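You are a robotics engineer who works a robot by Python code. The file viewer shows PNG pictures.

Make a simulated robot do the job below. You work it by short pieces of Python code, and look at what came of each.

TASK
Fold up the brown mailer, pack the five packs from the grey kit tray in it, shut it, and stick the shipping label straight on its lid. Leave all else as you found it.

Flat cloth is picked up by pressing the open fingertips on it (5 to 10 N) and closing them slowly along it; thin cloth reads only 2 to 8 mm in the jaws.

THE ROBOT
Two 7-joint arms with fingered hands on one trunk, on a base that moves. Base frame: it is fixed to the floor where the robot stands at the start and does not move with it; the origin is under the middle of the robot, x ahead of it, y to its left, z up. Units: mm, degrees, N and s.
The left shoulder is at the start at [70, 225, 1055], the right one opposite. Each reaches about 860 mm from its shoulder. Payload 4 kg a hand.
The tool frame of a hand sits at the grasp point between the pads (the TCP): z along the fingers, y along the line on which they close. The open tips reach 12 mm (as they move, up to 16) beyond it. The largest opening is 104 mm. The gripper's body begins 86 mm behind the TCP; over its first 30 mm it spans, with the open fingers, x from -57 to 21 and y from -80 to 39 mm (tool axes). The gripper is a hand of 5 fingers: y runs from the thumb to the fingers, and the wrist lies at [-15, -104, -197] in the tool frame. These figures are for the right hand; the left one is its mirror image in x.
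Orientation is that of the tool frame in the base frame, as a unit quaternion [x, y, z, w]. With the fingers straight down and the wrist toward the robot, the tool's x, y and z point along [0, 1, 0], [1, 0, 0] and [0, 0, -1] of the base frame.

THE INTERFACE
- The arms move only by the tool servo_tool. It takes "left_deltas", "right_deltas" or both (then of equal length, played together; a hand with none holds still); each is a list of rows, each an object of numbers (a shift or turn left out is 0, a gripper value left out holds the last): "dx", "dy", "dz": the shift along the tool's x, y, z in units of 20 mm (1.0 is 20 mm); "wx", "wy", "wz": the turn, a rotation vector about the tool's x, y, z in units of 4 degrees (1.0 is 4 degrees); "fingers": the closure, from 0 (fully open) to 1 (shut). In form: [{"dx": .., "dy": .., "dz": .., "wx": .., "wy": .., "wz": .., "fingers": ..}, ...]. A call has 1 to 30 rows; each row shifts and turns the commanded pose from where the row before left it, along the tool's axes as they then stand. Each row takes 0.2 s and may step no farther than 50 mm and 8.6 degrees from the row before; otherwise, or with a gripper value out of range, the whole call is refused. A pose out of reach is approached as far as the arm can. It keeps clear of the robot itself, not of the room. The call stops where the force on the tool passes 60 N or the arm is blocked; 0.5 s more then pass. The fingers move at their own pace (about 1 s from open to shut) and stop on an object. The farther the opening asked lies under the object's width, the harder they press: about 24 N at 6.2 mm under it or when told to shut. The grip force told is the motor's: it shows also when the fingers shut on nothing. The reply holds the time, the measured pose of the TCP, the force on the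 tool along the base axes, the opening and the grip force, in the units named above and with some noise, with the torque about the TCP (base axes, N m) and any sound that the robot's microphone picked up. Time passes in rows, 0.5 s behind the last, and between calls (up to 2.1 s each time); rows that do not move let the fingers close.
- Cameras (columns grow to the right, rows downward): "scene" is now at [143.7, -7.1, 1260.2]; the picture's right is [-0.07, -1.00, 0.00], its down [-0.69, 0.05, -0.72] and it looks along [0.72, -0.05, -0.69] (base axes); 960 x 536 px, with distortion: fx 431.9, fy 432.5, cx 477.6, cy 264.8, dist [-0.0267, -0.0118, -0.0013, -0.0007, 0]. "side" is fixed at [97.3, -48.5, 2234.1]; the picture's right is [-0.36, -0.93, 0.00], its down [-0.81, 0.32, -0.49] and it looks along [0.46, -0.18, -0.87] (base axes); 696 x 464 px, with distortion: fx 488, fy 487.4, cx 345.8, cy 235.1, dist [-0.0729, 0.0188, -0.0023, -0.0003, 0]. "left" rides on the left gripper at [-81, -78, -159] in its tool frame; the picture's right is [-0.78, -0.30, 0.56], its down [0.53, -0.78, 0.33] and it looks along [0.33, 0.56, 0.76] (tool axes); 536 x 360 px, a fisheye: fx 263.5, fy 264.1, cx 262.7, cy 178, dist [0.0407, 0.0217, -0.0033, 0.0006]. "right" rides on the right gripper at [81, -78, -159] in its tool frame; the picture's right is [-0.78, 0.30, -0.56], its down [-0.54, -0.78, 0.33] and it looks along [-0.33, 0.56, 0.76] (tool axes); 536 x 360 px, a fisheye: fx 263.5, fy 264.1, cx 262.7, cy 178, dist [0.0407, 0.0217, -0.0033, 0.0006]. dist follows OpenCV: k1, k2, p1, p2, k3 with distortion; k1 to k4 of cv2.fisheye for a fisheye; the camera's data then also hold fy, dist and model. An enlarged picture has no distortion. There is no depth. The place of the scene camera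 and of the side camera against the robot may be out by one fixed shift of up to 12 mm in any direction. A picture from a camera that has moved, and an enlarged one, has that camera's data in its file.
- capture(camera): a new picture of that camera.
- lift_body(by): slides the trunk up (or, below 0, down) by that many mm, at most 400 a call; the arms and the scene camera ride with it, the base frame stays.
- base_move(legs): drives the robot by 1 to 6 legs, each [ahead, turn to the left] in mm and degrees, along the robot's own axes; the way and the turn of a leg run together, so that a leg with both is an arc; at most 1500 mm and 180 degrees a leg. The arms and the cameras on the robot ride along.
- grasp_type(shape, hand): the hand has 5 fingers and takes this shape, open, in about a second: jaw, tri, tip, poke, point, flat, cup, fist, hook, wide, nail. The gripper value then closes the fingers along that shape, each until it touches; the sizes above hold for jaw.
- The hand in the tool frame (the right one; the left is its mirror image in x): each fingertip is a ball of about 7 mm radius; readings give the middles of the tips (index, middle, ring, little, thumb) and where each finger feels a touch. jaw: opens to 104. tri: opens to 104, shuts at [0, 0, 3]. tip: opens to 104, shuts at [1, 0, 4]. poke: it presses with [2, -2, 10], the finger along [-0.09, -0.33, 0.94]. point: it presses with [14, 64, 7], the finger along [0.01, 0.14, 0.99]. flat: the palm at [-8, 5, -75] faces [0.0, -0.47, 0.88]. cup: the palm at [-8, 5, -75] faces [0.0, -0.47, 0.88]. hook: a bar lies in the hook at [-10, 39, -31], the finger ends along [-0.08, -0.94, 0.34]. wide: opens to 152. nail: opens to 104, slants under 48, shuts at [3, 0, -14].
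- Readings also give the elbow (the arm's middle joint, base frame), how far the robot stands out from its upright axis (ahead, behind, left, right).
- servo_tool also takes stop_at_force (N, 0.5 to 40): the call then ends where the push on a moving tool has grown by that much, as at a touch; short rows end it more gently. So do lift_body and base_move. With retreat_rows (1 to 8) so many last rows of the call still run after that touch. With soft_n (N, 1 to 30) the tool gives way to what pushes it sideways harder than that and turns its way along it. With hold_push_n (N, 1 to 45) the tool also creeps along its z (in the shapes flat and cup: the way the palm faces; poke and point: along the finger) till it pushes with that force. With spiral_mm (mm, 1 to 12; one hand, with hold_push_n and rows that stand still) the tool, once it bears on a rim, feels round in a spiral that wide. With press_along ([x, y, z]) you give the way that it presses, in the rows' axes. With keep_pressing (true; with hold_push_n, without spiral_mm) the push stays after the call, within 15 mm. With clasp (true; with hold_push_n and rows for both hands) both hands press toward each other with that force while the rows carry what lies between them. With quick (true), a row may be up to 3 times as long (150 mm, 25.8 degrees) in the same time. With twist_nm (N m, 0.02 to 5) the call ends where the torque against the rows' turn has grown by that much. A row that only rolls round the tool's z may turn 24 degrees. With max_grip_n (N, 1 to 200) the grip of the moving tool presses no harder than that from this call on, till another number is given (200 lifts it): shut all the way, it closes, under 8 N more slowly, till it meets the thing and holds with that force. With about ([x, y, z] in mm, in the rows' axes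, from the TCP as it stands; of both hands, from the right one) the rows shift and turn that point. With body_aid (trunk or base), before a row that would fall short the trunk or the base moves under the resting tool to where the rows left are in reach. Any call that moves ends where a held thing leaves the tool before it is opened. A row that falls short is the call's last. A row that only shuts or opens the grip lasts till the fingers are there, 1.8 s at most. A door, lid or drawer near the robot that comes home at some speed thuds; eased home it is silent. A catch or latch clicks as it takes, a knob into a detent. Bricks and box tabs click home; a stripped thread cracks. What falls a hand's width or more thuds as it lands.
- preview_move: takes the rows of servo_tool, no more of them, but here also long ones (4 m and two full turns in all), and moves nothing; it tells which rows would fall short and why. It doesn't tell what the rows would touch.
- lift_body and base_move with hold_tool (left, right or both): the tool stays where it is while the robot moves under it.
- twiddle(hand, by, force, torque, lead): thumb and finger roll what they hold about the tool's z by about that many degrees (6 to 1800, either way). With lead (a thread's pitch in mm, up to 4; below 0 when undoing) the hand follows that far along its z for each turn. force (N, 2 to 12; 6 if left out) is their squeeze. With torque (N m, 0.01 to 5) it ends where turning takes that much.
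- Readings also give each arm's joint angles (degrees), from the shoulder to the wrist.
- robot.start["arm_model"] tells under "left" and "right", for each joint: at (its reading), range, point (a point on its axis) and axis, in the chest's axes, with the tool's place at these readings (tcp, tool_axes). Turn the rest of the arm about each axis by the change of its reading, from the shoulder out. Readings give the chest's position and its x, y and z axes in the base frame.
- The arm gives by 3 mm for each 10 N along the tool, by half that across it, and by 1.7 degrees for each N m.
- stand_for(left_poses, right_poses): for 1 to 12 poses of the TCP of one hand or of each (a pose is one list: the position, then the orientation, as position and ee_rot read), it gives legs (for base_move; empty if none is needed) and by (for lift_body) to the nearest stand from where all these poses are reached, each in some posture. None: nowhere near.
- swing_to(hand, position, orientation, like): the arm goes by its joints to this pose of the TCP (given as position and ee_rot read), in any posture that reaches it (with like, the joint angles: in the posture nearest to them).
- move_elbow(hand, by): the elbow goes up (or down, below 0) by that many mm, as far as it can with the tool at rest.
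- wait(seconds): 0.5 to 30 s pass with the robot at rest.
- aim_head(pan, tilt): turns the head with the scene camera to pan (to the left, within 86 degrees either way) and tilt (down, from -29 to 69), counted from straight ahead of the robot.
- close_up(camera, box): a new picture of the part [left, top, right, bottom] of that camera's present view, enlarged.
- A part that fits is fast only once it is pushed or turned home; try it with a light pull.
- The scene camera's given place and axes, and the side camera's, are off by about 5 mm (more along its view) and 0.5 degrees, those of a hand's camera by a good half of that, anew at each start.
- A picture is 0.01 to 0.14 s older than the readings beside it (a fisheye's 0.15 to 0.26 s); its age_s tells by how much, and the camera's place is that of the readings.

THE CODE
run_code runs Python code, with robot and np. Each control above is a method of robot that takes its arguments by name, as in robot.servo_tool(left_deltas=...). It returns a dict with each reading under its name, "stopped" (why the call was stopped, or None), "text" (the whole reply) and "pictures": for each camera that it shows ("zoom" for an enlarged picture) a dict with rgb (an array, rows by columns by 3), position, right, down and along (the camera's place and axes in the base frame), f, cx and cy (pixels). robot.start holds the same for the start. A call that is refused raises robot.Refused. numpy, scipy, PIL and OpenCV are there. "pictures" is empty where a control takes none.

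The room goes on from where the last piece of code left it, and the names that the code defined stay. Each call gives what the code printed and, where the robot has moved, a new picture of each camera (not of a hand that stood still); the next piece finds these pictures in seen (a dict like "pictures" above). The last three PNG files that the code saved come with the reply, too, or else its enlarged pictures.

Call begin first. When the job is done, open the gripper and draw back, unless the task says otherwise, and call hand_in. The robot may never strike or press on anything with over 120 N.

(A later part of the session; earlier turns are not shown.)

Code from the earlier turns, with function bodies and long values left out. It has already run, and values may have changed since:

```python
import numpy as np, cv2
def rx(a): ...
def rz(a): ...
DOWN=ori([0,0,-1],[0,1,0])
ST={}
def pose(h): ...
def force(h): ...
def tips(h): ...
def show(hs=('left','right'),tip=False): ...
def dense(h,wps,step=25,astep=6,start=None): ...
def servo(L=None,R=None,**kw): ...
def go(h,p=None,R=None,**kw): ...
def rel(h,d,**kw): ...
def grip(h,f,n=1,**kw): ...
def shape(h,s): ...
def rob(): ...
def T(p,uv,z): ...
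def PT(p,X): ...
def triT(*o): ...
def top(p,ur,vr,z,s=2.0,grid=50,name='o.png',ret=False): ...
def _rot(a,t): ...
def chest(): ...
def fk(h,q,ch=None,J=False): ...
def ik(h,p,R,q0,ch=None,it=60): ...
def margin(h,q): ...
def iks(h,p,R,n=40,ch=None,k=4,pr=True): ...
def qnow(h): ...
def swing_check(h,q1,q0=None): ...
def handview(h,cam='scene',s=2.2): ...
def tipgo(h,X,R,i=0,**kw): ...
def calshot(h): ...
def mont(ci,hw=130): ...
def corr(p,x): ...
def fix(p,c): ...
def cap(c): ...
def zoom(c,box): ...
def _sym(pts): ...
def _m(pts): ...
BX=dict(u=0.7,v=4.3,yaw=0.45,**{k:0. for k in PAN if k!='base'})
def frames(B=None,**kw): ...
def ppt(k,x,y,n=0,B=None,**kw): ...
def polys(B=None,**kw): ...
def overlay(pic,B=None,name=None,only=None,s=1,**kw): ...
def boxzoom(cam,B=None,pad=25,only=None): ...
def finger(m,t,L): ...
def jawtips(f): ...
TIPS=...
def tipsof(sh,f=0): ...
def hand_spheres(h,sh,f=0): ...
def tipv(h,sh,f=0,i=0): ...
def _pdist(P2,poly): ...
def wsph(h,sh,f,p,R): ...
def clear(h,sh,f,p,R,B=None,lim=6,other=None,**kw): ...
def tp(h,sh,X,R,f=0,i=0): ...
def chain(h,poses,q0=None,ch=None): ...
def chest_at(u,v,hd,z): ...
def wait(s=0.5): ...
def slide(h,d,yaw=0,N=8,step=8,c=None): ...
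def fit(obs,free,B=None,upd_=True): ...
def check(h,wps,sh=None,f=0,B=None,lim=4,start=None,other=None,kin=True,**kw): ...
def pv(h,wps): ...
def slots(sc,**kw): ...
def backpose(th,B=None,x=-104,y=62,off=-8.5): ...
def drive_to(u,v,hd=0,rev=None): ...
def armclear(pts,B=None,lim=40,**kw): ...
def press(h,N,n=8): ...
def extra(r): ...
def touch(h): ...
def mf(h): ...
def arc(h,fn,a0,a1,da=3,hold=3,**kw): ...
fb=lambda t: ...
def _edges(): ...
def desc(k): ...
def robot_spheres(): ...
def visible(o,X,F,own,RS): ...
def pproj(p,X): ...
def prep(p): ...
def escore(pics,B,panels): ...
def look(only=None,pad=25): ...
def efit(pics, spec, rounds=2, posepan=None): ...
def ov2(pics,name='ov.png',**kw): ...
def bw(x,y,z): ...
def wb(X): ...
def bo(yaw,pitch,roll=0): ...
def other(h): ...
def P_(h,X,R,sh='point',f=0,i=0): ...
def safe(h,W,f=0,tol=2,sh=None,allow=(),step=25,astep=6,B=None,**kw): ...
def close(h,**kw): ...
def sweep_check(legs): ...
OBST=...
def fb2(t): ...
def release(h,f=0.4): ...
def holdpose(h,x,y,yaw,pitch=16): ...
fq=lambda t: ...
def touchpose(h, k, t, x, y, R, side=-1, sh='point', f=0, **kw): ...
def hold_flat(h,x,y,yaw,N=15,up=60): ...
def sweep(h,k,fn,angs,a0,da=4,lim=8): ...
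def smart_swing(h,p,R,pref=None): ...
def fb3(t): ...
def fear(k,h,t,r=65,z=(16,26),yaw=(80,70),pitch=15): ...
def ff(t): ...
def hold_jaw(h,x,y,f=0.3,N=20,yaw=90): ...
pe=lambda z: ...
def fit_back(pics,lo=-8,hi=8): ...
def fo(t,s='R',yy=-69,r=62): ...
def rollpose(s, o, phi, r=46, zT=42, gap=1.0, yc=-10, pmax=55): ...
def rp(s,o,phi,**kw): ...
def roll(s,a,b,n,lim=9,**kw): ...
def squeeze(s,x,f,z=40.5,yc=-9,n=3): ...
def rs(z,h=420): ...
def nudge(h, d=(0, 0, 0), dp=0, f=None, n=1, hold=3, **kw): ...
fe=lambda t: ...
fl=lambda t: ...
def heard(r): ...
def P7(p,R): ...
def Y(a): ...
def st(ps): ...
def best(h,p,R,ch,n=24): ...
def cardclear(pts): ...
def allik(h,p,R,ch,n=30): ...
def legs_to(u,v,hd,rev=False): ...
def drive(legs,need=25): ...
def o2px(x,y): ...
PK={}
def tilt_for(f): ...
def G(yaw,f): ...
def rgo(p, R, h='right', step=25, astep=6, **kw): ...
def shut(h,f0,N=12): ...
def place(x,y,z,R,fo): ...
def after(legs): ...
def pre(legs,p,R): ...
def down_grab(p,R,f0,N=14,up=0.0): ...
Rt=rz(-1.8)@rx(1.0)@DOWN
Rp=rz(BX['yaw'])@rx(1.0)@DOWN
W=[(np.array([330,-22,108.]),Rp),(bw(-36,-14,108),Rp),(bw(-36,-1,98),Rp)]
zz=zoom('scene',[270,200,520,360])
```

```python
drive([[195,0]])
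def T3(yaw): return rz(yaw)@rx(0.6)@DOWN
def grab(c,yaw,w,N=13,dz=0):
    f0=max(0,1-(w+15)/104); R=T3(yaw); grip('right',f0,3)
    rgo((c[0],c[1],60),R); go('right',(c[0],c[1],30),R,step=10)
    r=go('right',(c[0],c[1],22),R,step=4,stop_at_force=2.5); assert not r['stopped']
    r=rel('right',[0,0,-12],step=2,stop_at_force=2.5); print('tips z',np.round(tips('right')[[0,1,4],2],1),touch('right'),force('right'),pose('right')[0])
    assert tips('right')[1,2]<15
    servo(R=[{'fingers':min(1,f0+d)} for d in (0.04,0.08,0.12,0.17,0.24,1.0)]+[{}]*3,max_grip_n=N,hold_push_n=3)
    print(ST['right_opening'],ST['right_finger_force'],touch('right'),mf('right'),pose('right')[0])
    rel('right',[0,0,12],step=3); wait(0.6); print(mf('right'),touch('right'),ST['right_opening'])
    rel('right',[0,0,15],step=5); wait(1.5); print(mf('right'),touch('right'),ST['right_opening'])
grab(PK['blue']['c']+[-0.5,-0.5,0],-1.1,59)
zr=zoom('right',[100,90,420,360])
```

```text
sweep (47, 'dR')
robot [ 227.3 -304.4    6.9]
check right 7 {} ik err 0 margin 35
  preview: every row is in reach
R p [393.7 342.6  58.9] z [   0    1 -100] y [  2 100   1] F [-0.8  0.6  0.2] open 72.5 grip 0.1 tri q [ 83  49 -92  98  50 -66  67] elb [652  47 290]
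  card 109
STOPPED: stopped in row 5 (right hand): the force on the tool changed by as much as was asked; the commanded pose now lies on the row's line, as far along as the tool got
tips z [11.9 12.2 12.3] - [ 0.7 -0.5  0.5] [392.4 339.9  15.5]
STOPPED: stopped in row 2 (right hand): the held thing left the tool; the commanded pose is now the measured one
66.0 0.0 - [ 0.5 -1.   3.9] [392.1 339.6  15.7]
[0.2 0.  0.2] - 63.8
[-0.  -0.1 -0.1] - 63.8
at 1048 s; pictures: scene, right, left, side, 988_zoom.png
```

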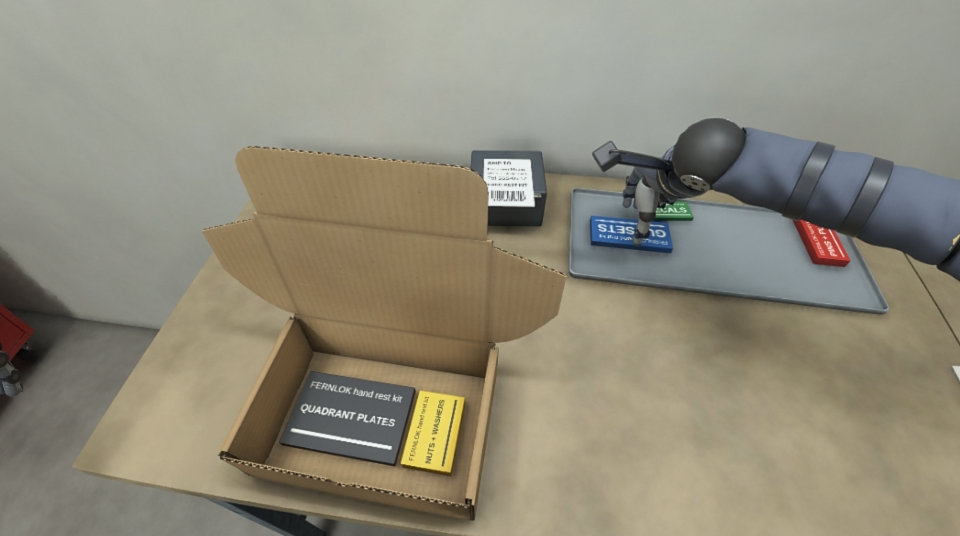

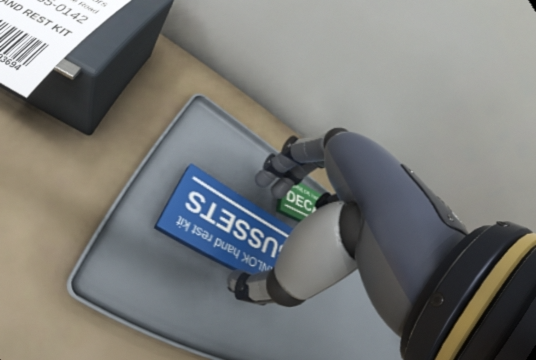

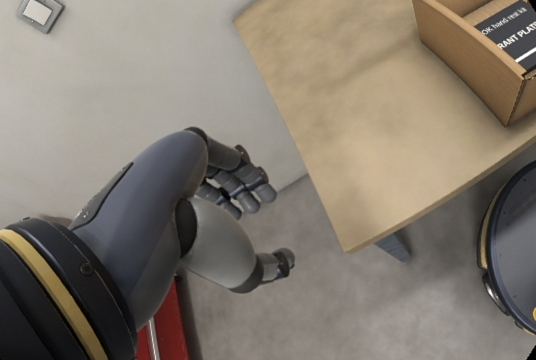

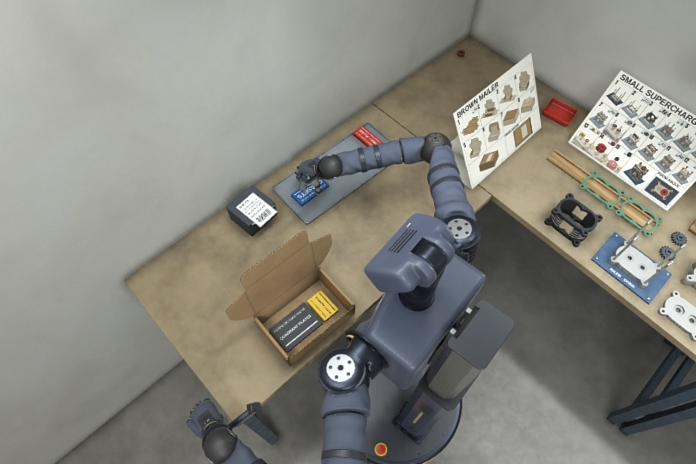

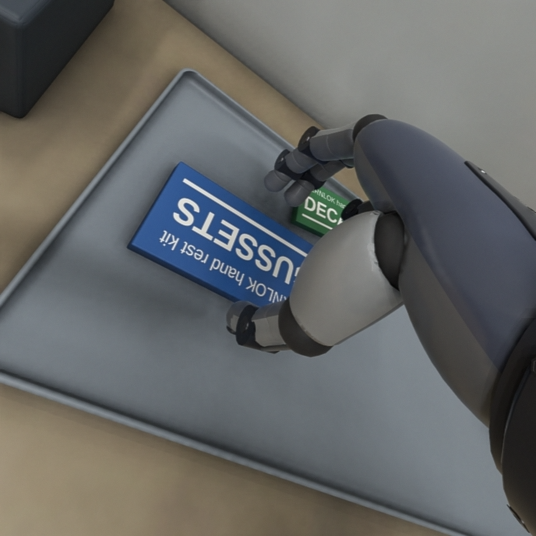

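```python
def grab(c,yaw,w,N=13,hover=True):
    f0=max(0,1-(w+15)/104); R=T3(yaw); grip('right',f0,3)
    if hover: rgo((c[0],c[1],60),R)
    go('right',(c[0],c[1],30),R,step=10)
    r=go('right',(c[0],c[1],22),R,step=4,stop_at_force=2.5); assert not r['stopped']
    r=rel('right',[0,0,-12],step=2,stop_at_force=2.5); print('tips z',np.round(tips('right')[[0,1,4],2],1),touch('right'),force('right'),pose('right')[0])
    assert tips('right')[1,2]<15
    servo(R=[{'fingers':min(1,f0+0.2)},{},{'fingers':1.0}]+[{}]*3,max_grip_n=N)
    print(ST['right_opening'],ST['right_finger_force'],touch('right'),mf('right'),pose('right')[0])
    assert ST['right_finger_force']>N*0.7
    rel('right',[0,0,12],step=3); wait(0.6); print(mf('right'),touch('right'),ST['right_opening'])
    rel('right',[0,0,15],step=5); wait(1.5); print(mf('right'),touch('right'),ST['right_opening'],ST['right_fingertips'])
grab(PK['blue']['c']+[0,0,0],-1.1,59,hover=False)
zr=zoom('right',[100,90,420,360])
```

```text
STOPPED: stopped in row 5 (right hand): the force on the tool changed by as much as was asked; the commanded pose now lies on the row's line, as far along as the tool got
tips z [12.5 12.9 13.3] [-, -, -, -, [3.1, -51.4, 11.4]] [-0.2  0.4  0. ] [393.8 344.   16.4]
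52.6 13.4 [[8.0, 29.2, 4.6], [-8.6, 29.0, 4.5], -, -, [0.3, -29.8, 3.4]] [ 0.1 -0.5  1. ] [393.2 344.   16.6]
[ 0.1  0.3 -2.7] [[7.7, 28.5, 4.3], [-8.7, 29.1, 3.5], -, -, [-0.1, -28.6, 3.2]] 52.2
[ 0.1 -0.1 -2.6] [[8.7, 28.9, 3.3], [-8.6, 28.4, 3.8], -, -, [-1.2, -29.8, 3.3]] 51.8 [[9.5, 33.5, 4.9], [-8.3, 34.6, 4.0], [-24.8, -4.0, -65.5], [-36.6, -4.5, -69.9], [-1.2, -33.9, 2.5]]
at 1059 s; pictures: scene, right, side, 999_zoom.png
```

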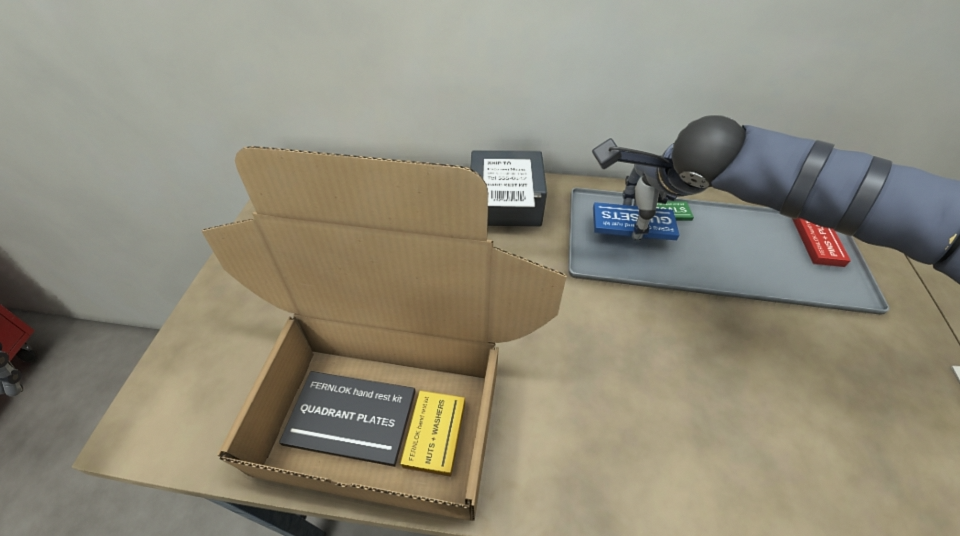

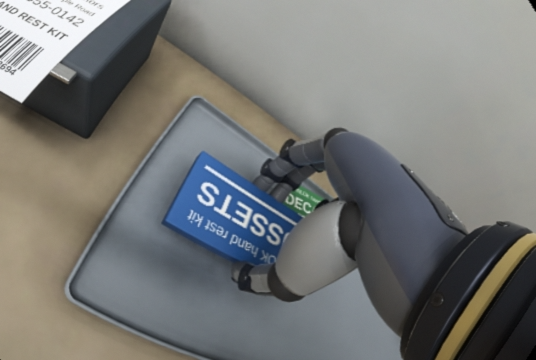

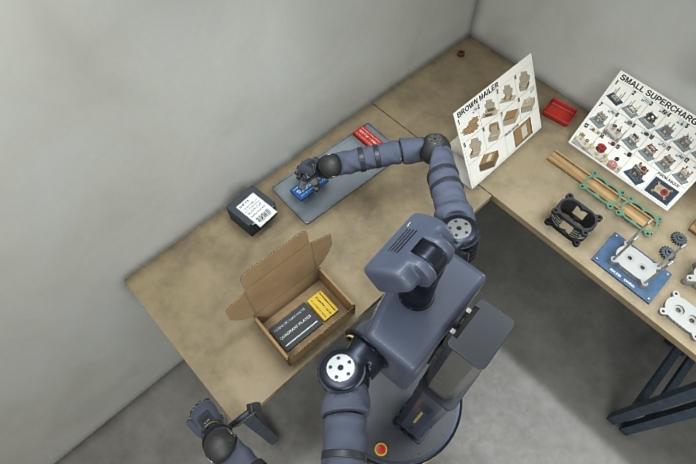

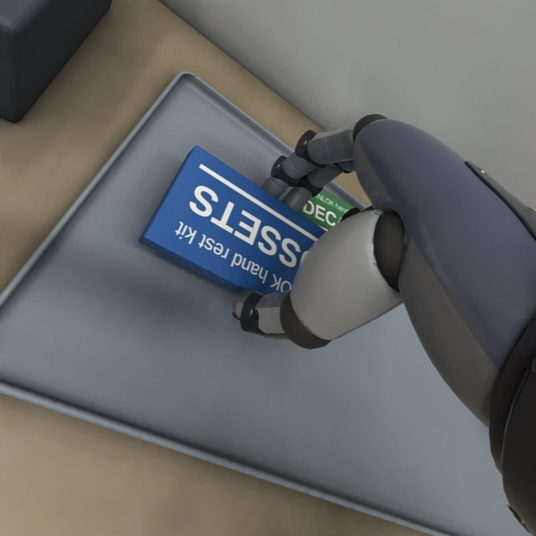

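```python
Rp=T3(BX['yaw'])
rgo((430,300,70),Rp,step=16)
drive([[-190,0]])
def to_box(x,y,R,ztop,fo,F=3.5):
    W=[(np.array([370,-22,108.]),R),(bw(x,-14,108),R),(bw(x,y,98),R)]
    safe('right',W,f=0.3,sh='jaw',step=18); print(touch('right'),force('right'))
    r=go('right',bw(x,y,ztop+26),R,step=10,stop_at_force=4.5); assert not r['stopped']
    r=rel('right',[0,0,-22],step=2.5,stop_at_force=F); print('down at',wb(pose('right')[0]).round(1),force('right')); assert r['stopped']
    servo(R=[{'fingers':fo}]+[{}]*3); print(mf('right'),touch('right'))
    rel('right',[0,0,14],step=5); go('right',bw(x,y,112),step=16)
    rgo(bw(x,-25,125),R); rgo((380,-25,130),R); rgo((410,110,100),R)
to_box(-35,3,Rp,10.5,0.3,4)
zz=zoom('scene',[270,200,520,360])
```

```text
check right 7 {} ik err 0 margin 35
  preview: every row is in reach
R p [431.7 298.9  67.2] z [   0    1 -100] y [  4 100   1] F [ 0.3 -0.3 -2.6] open 51.8 grip 13.1 tri q [ 81  59 -89 109  49 -68  68] elb [691  10 291]
  card 77
sweep (51, 'table')
robot [ 252.  -486.8    7.3]
check right 53 {} ik err 0 margin 8
  preview: every row is in reach
[[7.6, 29.4, 4.3], [-10.0, 29.9, 4.2], -, -, [-1.0, -29.0, 3.1]] [-0.4 -0.8 -2.3]
STOPPED: stopped in row 6 (right hand): the force on the tool changed by as much as was asked; the commanded pose now lies on the row's line, as far along as the tool got
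down at [-33.7   3.6  26.2] [-0.8 -0.9 -0.9]
[ 0.1 -0.2 -0.1] -
check right 4 {} ik err 0 margin 12
  preview: every row is in reach
R p [ 40.  -25.5 124. ] z [   0    1 -100] y [  4 100   1] F [ 0.4  0.6 -0.3] open 73.9 grip 0.0 tri q [  90   -8  -90   88   53 -100  103] elb [355 -77 318]
  card 424
check right 35 {} ik err 0 margin 6
  preview: every row is in reach
R p [381.1 -26.6 133. ] z [   0    1 -100] y [  4 100   1] F [0.6 0.3 0. ] open 73.9 grip 0.0 tri q [ 95  56 -91 138  56 -91  91] elb [ 701 -158  334]
  card 194
check right 15 {} ik err 0 margin 7
  preview: every row is in reach
R p [410.1 108.2  99.2] z [   1    0 -100] y [  3 100   0] F [ 0.7 -0.1  1.1] open 73.9 grip 0.0 tri q [ 88  54 -94 111  52 -73  73] elb [ 693 -149  320]
  card 188
at 1084 s; pictures: scene, right, left, side, 1018_zoom.png
```

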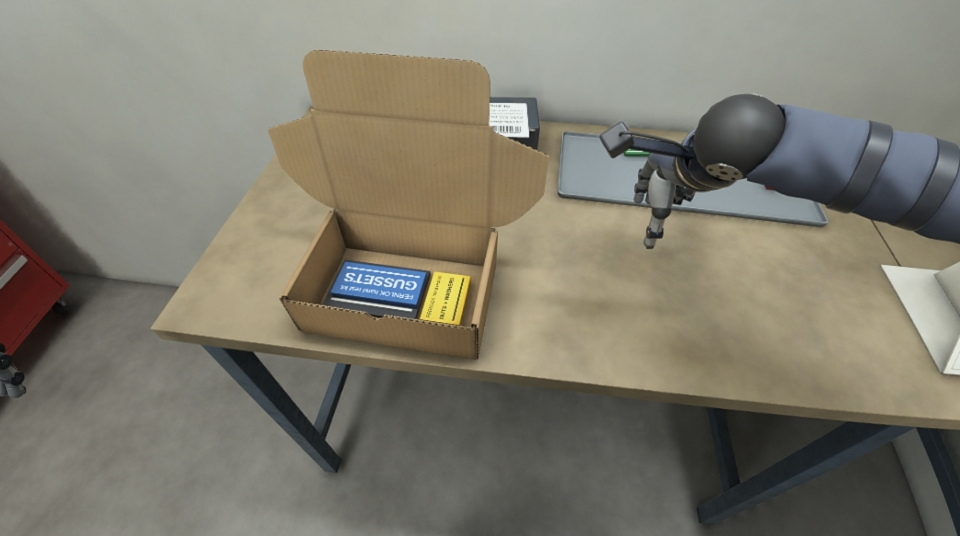

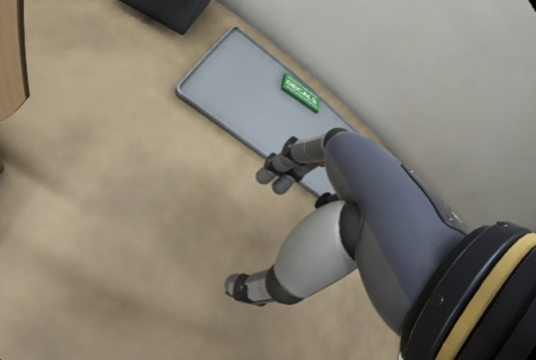

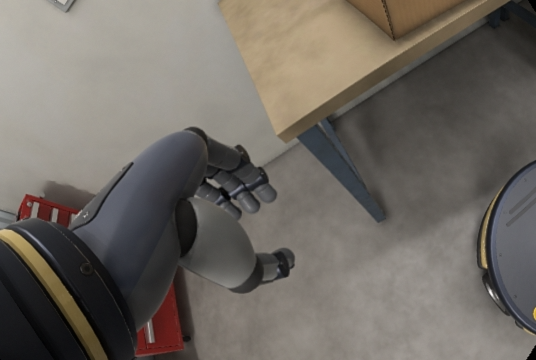

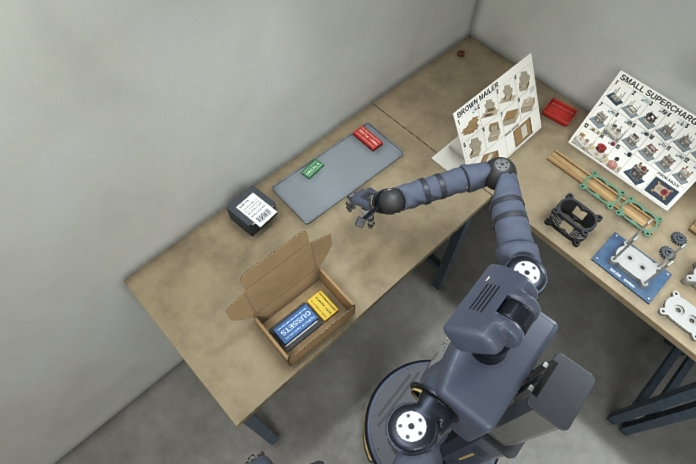

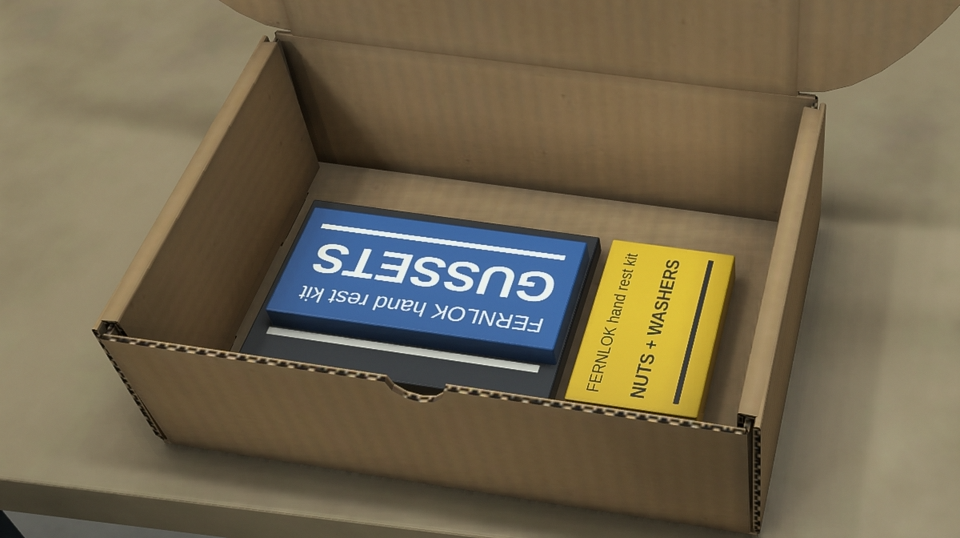

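```python
rgo((520,110,110),T3(60))
drive([[205,0]])
rgo((560,310,110),T3(70))
drive([[0,16]])
R=T3(97); c=PK['green']['c']+[0,-1,0]
W=[(np.array([c[0],c[1]-20,80]),R),(np.array([c[0],c[1],14]),R)]
pv('right',W); cc=chain('right',dense('right',W,20,6)); print([(round(x[0]),round(x[1])) for x in cc],cc[-1][2].round(),cc[-1][3].round(),cc[-1][4].round())
sc=cap('scene')
```

```text
check right 13 {} ik err 0 margin 33
  preview: every row is in reach
R p [519.  110.4 110.4] z [  -2    1 -100] y [-86  51   2] F [-0.4  0.1 -0.1] open 73.9 grip 0.0 tri q [ 85  69 -88  89 111 -57 -39] elb [ 749 -215  314]
  card 121
sweep (33, 'card')
robot [ 226.6 -280.2    7.3]
check right 7 {} ik err 0 margin 43
  preview: every row is in reach
R p [559.9 312.2 111.4] z [  -1    1 -100] y [-94  35   1] F [-0.1 -0.2 -0.5] open 73.9 grip 0.0 tri q [ 83  69 -83  76 120 -69 -62] elb [722 -14 310]
  card 52
sweep (51, 'card')
robot [ 224.1 -279.3   23.2]
  preview: every row is in reach
[(0, 42), (0, 41), (0, 39), (0, 36), (0, 34), (0, 35), (0, 35), (0, 36), (0, 36)] [ 73.  62. -84.  49. 128. -79. -95.] [597. 131. 276.] [565. 433. 210.]
at 1091 s; pictures: scene, right, left, side
```

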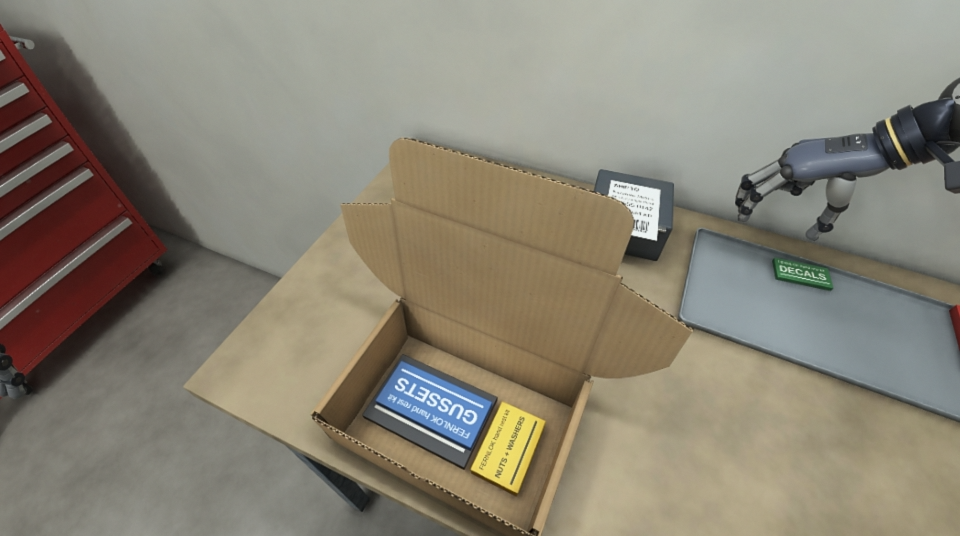

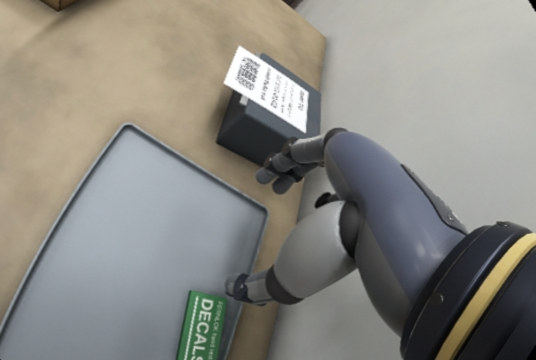

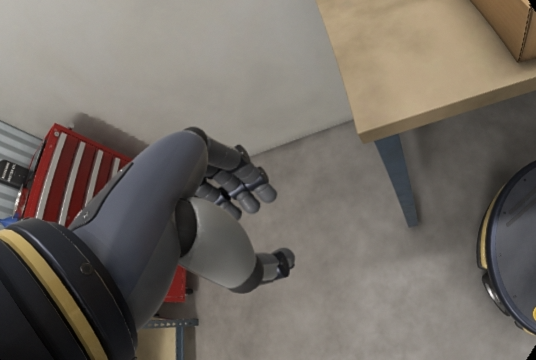

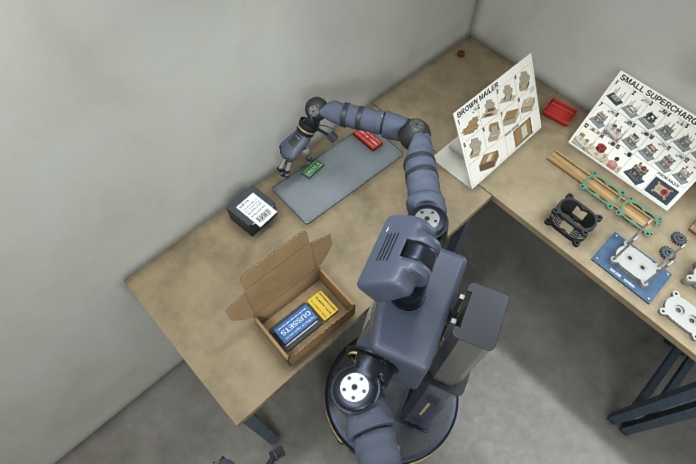

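```python
print(T(sc,(700,208),0),T(sc,(900,262),0))
zz=zoom('scene',[740,235,870,310]); top(zz,(390,540),(360,450),13,s=5,grid=10,name='o.png')
```

```text
[304.3 508.4   0. ] [623.5 509.    0. ]
at 1091 s; pictures: o.png
```

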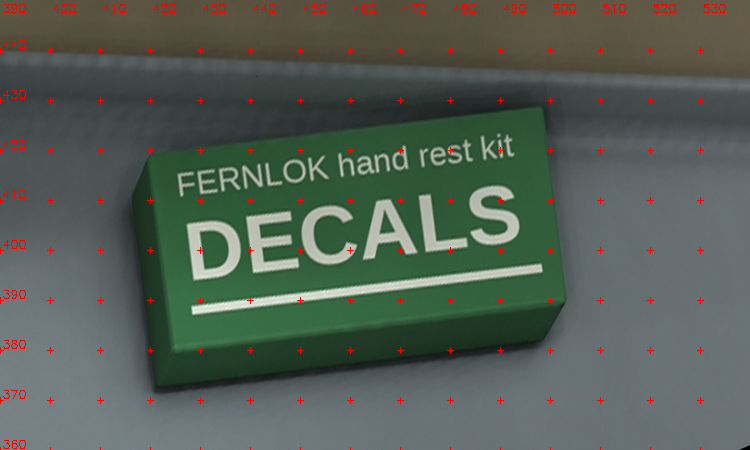

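```python
OBST[4]=('wall',(-2000,508,-800),(2000,600,1500))
grab((461.5,403.5),97,81,N=9)
zr=zoom('right',[100,90,420,360])
```

```text
check right 10 {} ik err 0 margin 33
  preview: every row is in reach
R p [461.3 402.6  60.9] z [  -1    0 -100] y [-99 -12   1] F [ 1.3  0.1 -0.3] open 95.2 grip 0.1 tri q [ 76  65 -81  54 125 -82 -90] elb [610 121 290]
  card 156
STOPPED: stopped in row 5 (right hand): the force on the tool changed by as much as was asked; the commanded pose now lies on the row's line, as far along as the tool got
tips z [14.4 14.2 14.6] [-, [-11.9, 56.9, 11.9], -, -, -] [-0.4 -0.9 -0.2] [461.7 403.6  18.2]
78.1 9.6 [[9.0, 39.0, 3.9], [-8.9, 40.1, 5.3], -, -, [0.3, -40.8, 3.9]] [-0.2 -0.1  0.5] [461.4 403.8  18.4]
[ 0.1 -0.2  0.3] [[8.8, 38.8, 3.3], [-8.1, 39.2, 3.8], -, -, [1.5, -41.3, 5.0]] 78.7
[-0.2  0.1 -0.3] [[8.7, 39.2, 4.4], [-8.1, 38.2, 4.1], -, -, [1.0, -40.6, 5.2]] 78.7 [[8.9, 43.9, 3.8], [-7.9, 43.7, 5.0], [-24.7, -3.7, -65.4], [-36.6, -6.4, -71.1], [0.7, -46.4, 4.7]]
at 1103 s; pictures: scene, right, side, 1041_zoom.png
```

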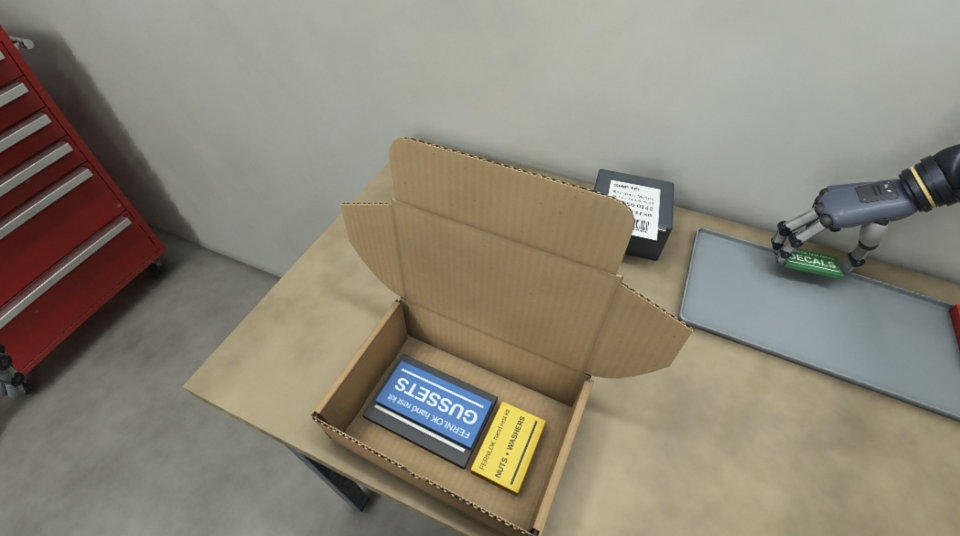

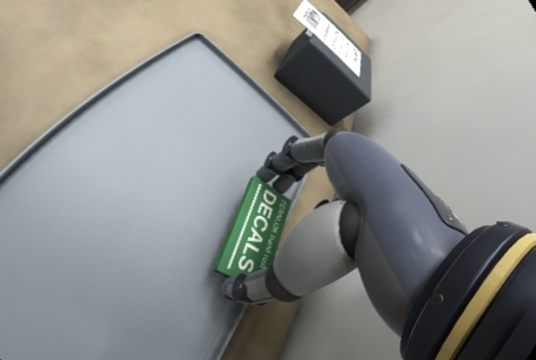

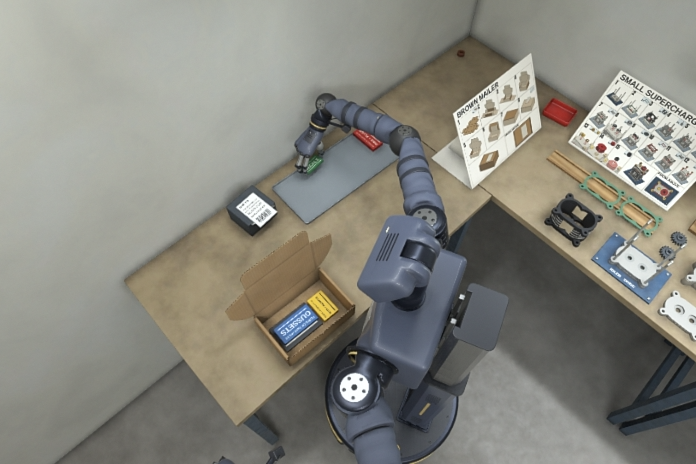

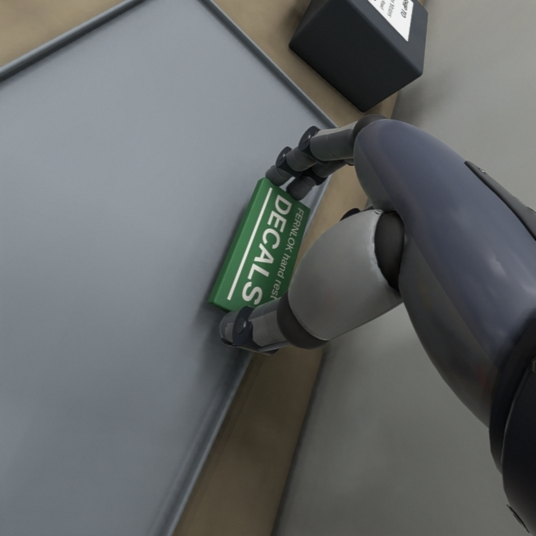

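```python
rgo((450,385,75),T3(90),step=14)
rgo((370,375,90),T3(55),step=16)
drive([[0,-16],[-205,0]])
Rp=T3(BX['yaw'])
to_box(64,0,Rp,16.5,0.1,2.5)
zz=zoom('scene',[270,200,520,360])
```

```text
check right 4 {} ik err 0 margin 36
  preview: every row is in reach
R p [451.3 382.7  74.5] z [  -1    0 -100] y [-100   -1    1] F [ 0.3 -0.   0.4] open 78.7 grip 9.3 tri q [ 76  71 -81  67 124 -75 -78] elb [640 101 296]
  card 122
check right 9 {} ik err 0 margin 41
  preview: every row is in reach
R p [367.9 375.6  91.5] z [  -1    0 -100] y [-82  58   1] F [-0.2  0.2  0.1] open 77.9 grip 8.8 tri q [ 80  76 -84  94  98 -50 -17] elb [654  83 309]
  card 103
sweep (20, 'card')
Traceback (most recent call last):
  File "code136", line 3, in <module>
    drive([[0,-16],[-205,0]])
    ~~~~~^^^^^^^^^^^^^^^^^^^^
  File "code109", line 2, in drive
    assert sweep_check(legs)>=need
           ^^^^^^^^^^^^^^^^^^^^^^^
AssertionError
at 1106 s; pictures: scene, right, side
```

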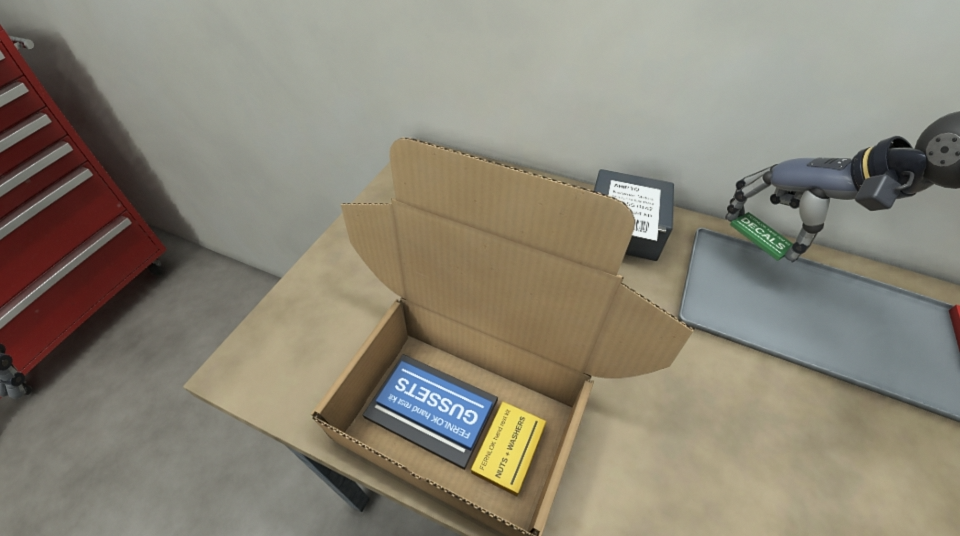

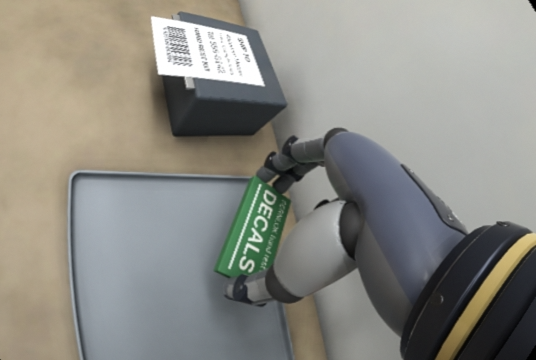

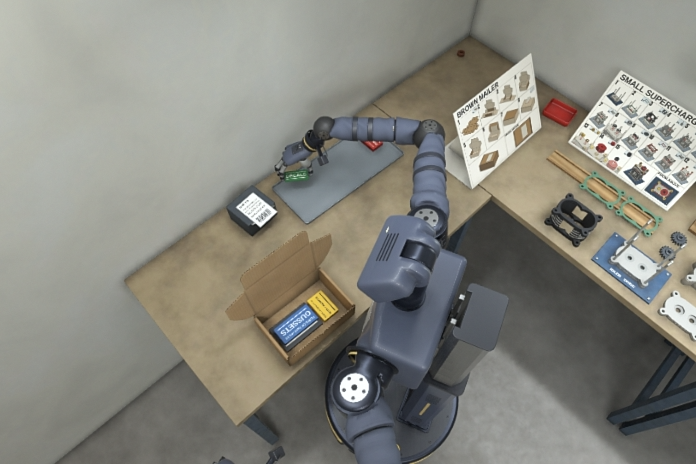

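```python
drive([[0,-9],[-205,0],[0,-5]])
Rp=T3(BX['yaw'])
to_box(64,0,Rp,16.5,0.1,2.5)
zz=zoom('scene',[260,200,510,360])
```

```text
sweep (35, 'card')
robot [ 272.9 -487.5    9. ]
check right 52 {} ik err 0 margin 8
  preview: every row is in reach
[[8.3, 39.3, 4.7], [-8.4, 39.7, 5.2], -, -, [0.5, -40.7, 3.9]] [-0.6  0.6 -0.1]
STOPPED: stopped in row 7 (right hand): the force on the tool changed by as much as was asked; the commanded pose now lies on the row's line, as far along as the tool got
down at [63.7  0.6 32.1] [ 0.3 -0.3  0.6]
[-0.4 -0.   0.2] [-, -, -, [-53.2, 17.1, -46.9], -]
check right 3 {} ik err 0 margin 9
  preview: every row is in reach
R p [138.9 -30.5 124.8] z [   0    1 -100] y [  4 100   2] F [-0.1  0.9 -0.7] open 95.0 grip 0.2 tri q [  92    5  -91  106   56 -102  108] elb [449 -53 330]
  card 333
check right 25 {} ik err 0 margin 6
  preview: every row is in reach
R p [380.2 -24.7 127.2] z [   0    1 -100] y [  3 100   1] F [-0.7  0.8  0.7] open 95.0 grip 0.0 tri q [ 93  53 -92 138  55 -92  95] elb [ 701 -134  326]
  card 172
check right 15 {} ik err 0 margin 8
  preview: every row is in reach
R p [408.9 108.8 101.5] z [   0    1 -100] y [  3 100   1] F [ 0.5 -0.3 -0.5] open 95.0 grip 0.0 tri q [ 89  52 -92 112  52 -76  76] elb [ 697 -132  314]
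  card 167
at 1130 s; pictures: scene, right, left, side, 1062_zoom.png
```

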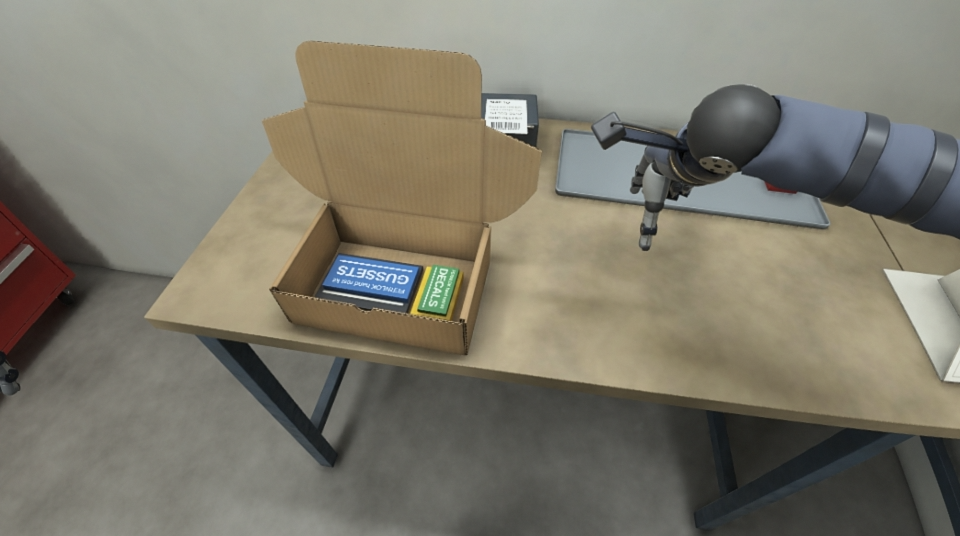

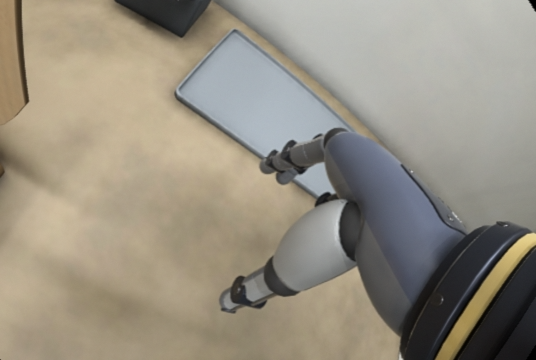

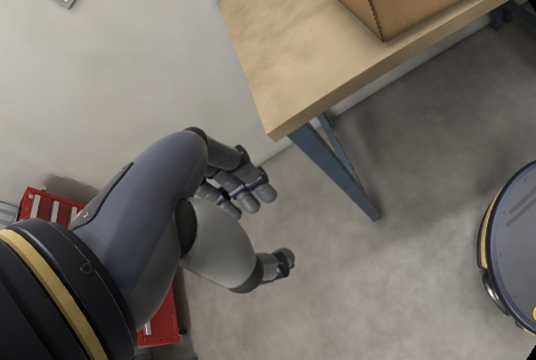

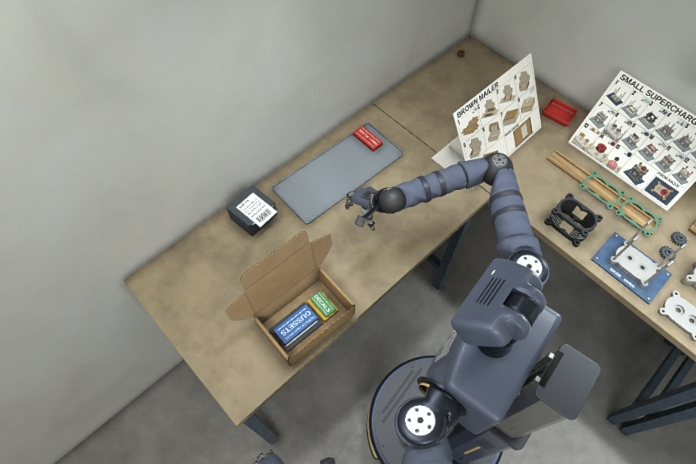

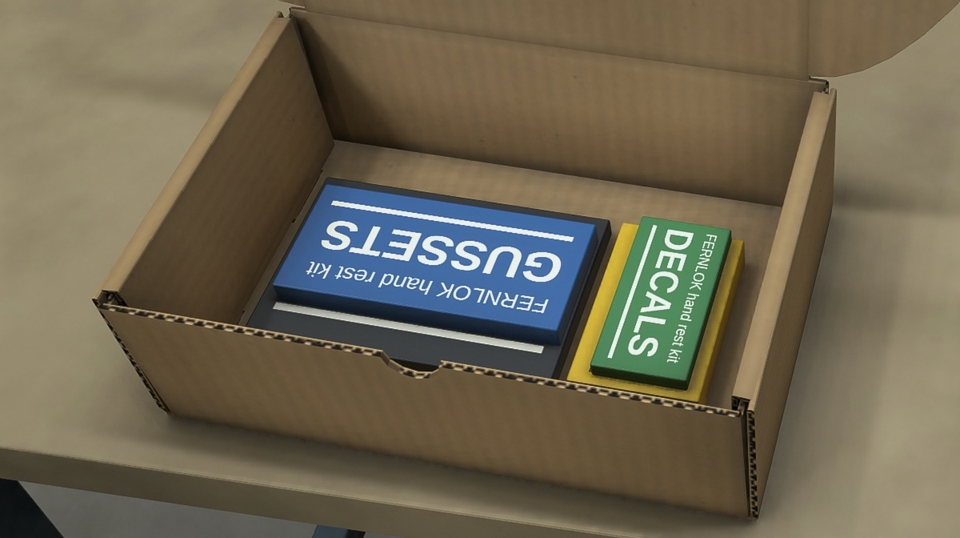

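```python
rgo((560,150,80),T3(-50))
drive([[205,0]])
R=T3(-90.4); c=PK['red']['c']+[0,-1,0]
W=[(np.array([c[0],c[1],60]),R),(np.array([c[0],c[1],14]),R)]
pv('right',W); cc=chain('right',dense('right',W,20,6)); print([(round(x[0]),round(x[1]),round(cardclear(fk('right',x[2])[2]))) for x in cc],cc[-1][2].round(),cc[-1][3].round(),cc[-1][4].round())
```

```text
check right 16 {} ik err 0 margin 23
  preview: every row is in reach
R p [561.  151.8  79.9] z [   1    1 -100] y [77 64  1] F [-0.1 -0.4  0.2] open 95.0 grip 0.1 tri q [ 86  55 -92  96  50 -92 102] elb [ 711 -141  305]
  card 160
sweep (60, 'card')
robot [ 239.5 -286.8    8.5]
  preview: every row is in reach
[(0, 22, 75), (0, 22, 73), (0, 21, 72), (0, 20, 71), (0, 20, 71), (0, 20, 72), (0, 19, 73), (0, 19, 76), (0, 19, 79), (0, 21, 81), (0, 22, 83), (0, 24, 85)] [ 79.  53. -92.  63.  54. -91. 113.] [673.  64. 278.] [596. 357. 210.]
at 1135 s; pictures: scene, right, left, side
```

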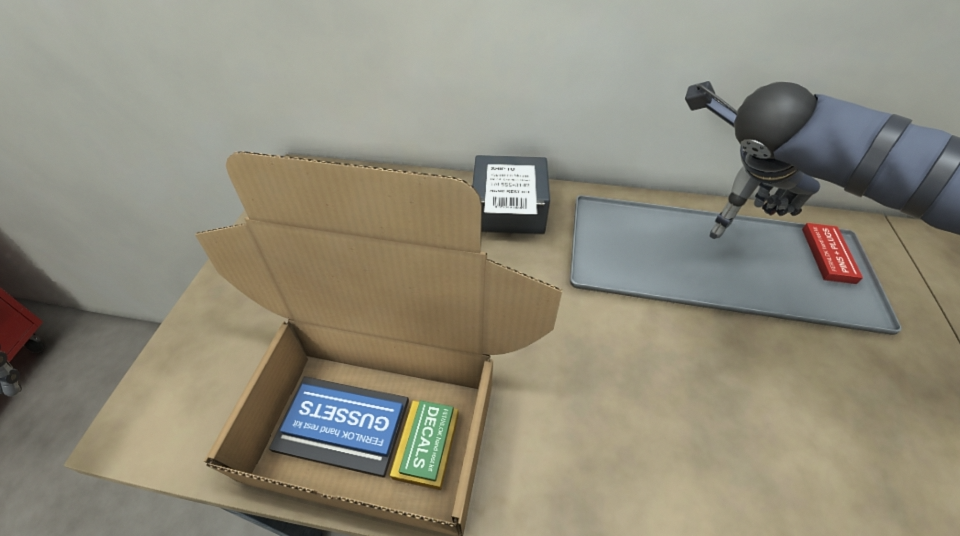

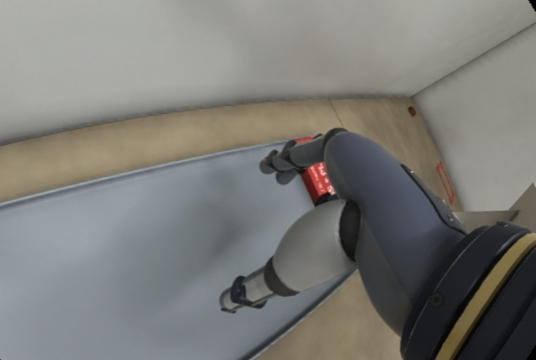

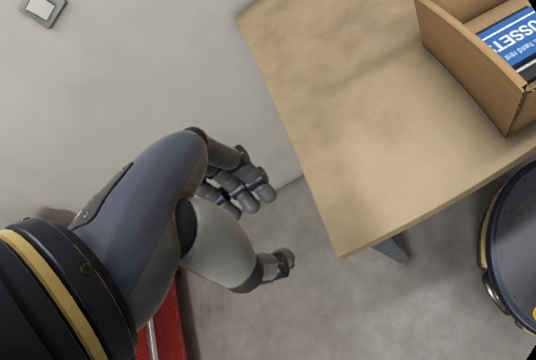

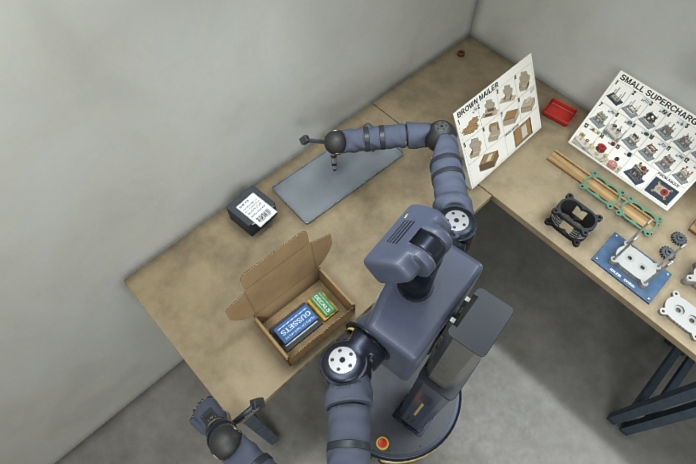

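```python
grab((700,371),-90.4,48,N=12)
zr=zoom('right',[100,90,420,360])
```

```text
check right 18 {} ik err 0 margin 19
  preview: every row is in reach
R p [700.5 368.8  62.5] z [   1    0 -100] y [100  -1   1] F [-0.3  0.4  0.4] open 63.2 grip 0.0 tri q [ 84  55 -92  67  55 -97 111] elb [678  59 295]
  card 77
STOPPED: stopped in row 6 (right hand): the force on the tool changed by as much as was asked; the commanded pose now lies on the row's line, as far along as the tool got
tips z [11.5 11.9 12.4] [-, -, -, -, [4.0, -44.4, 10.9]] [-0.7 -0.1  0.5] [700.2 371.9  15.7]
45.7 12.3 [[9.4, 26.0, 4.1], [-8.4, 25.6, 3.2], -, -, [0.7, -25.2, 3.9]] [ 0.2 -0.2  1.2] [700.3 371.8  15.9]
[-0.1  0.3 -0.5] [[8.6, 26.0, 4.2], [-7.6, 26.4, 3.4], -, -, [1.0, -24.0, 3.5]] 44.7
[ 0.2 -0.1 -0.7] [[8.8, 26.1, 4.1], [-8.0, 25.7, 3.1], -, -, [1.2, -24.1, 3.4]] 44.6 [[8.8, 29.8, 4.3], [-7.7, 30.0, 2.3], [-25.0, -4.6, -66.4], [-37.5, -5.8, -69.4], [1.3, -28.9, 2.6]]
at 1147 s; pictures: scene, right, side, 1080_zoom.png
```

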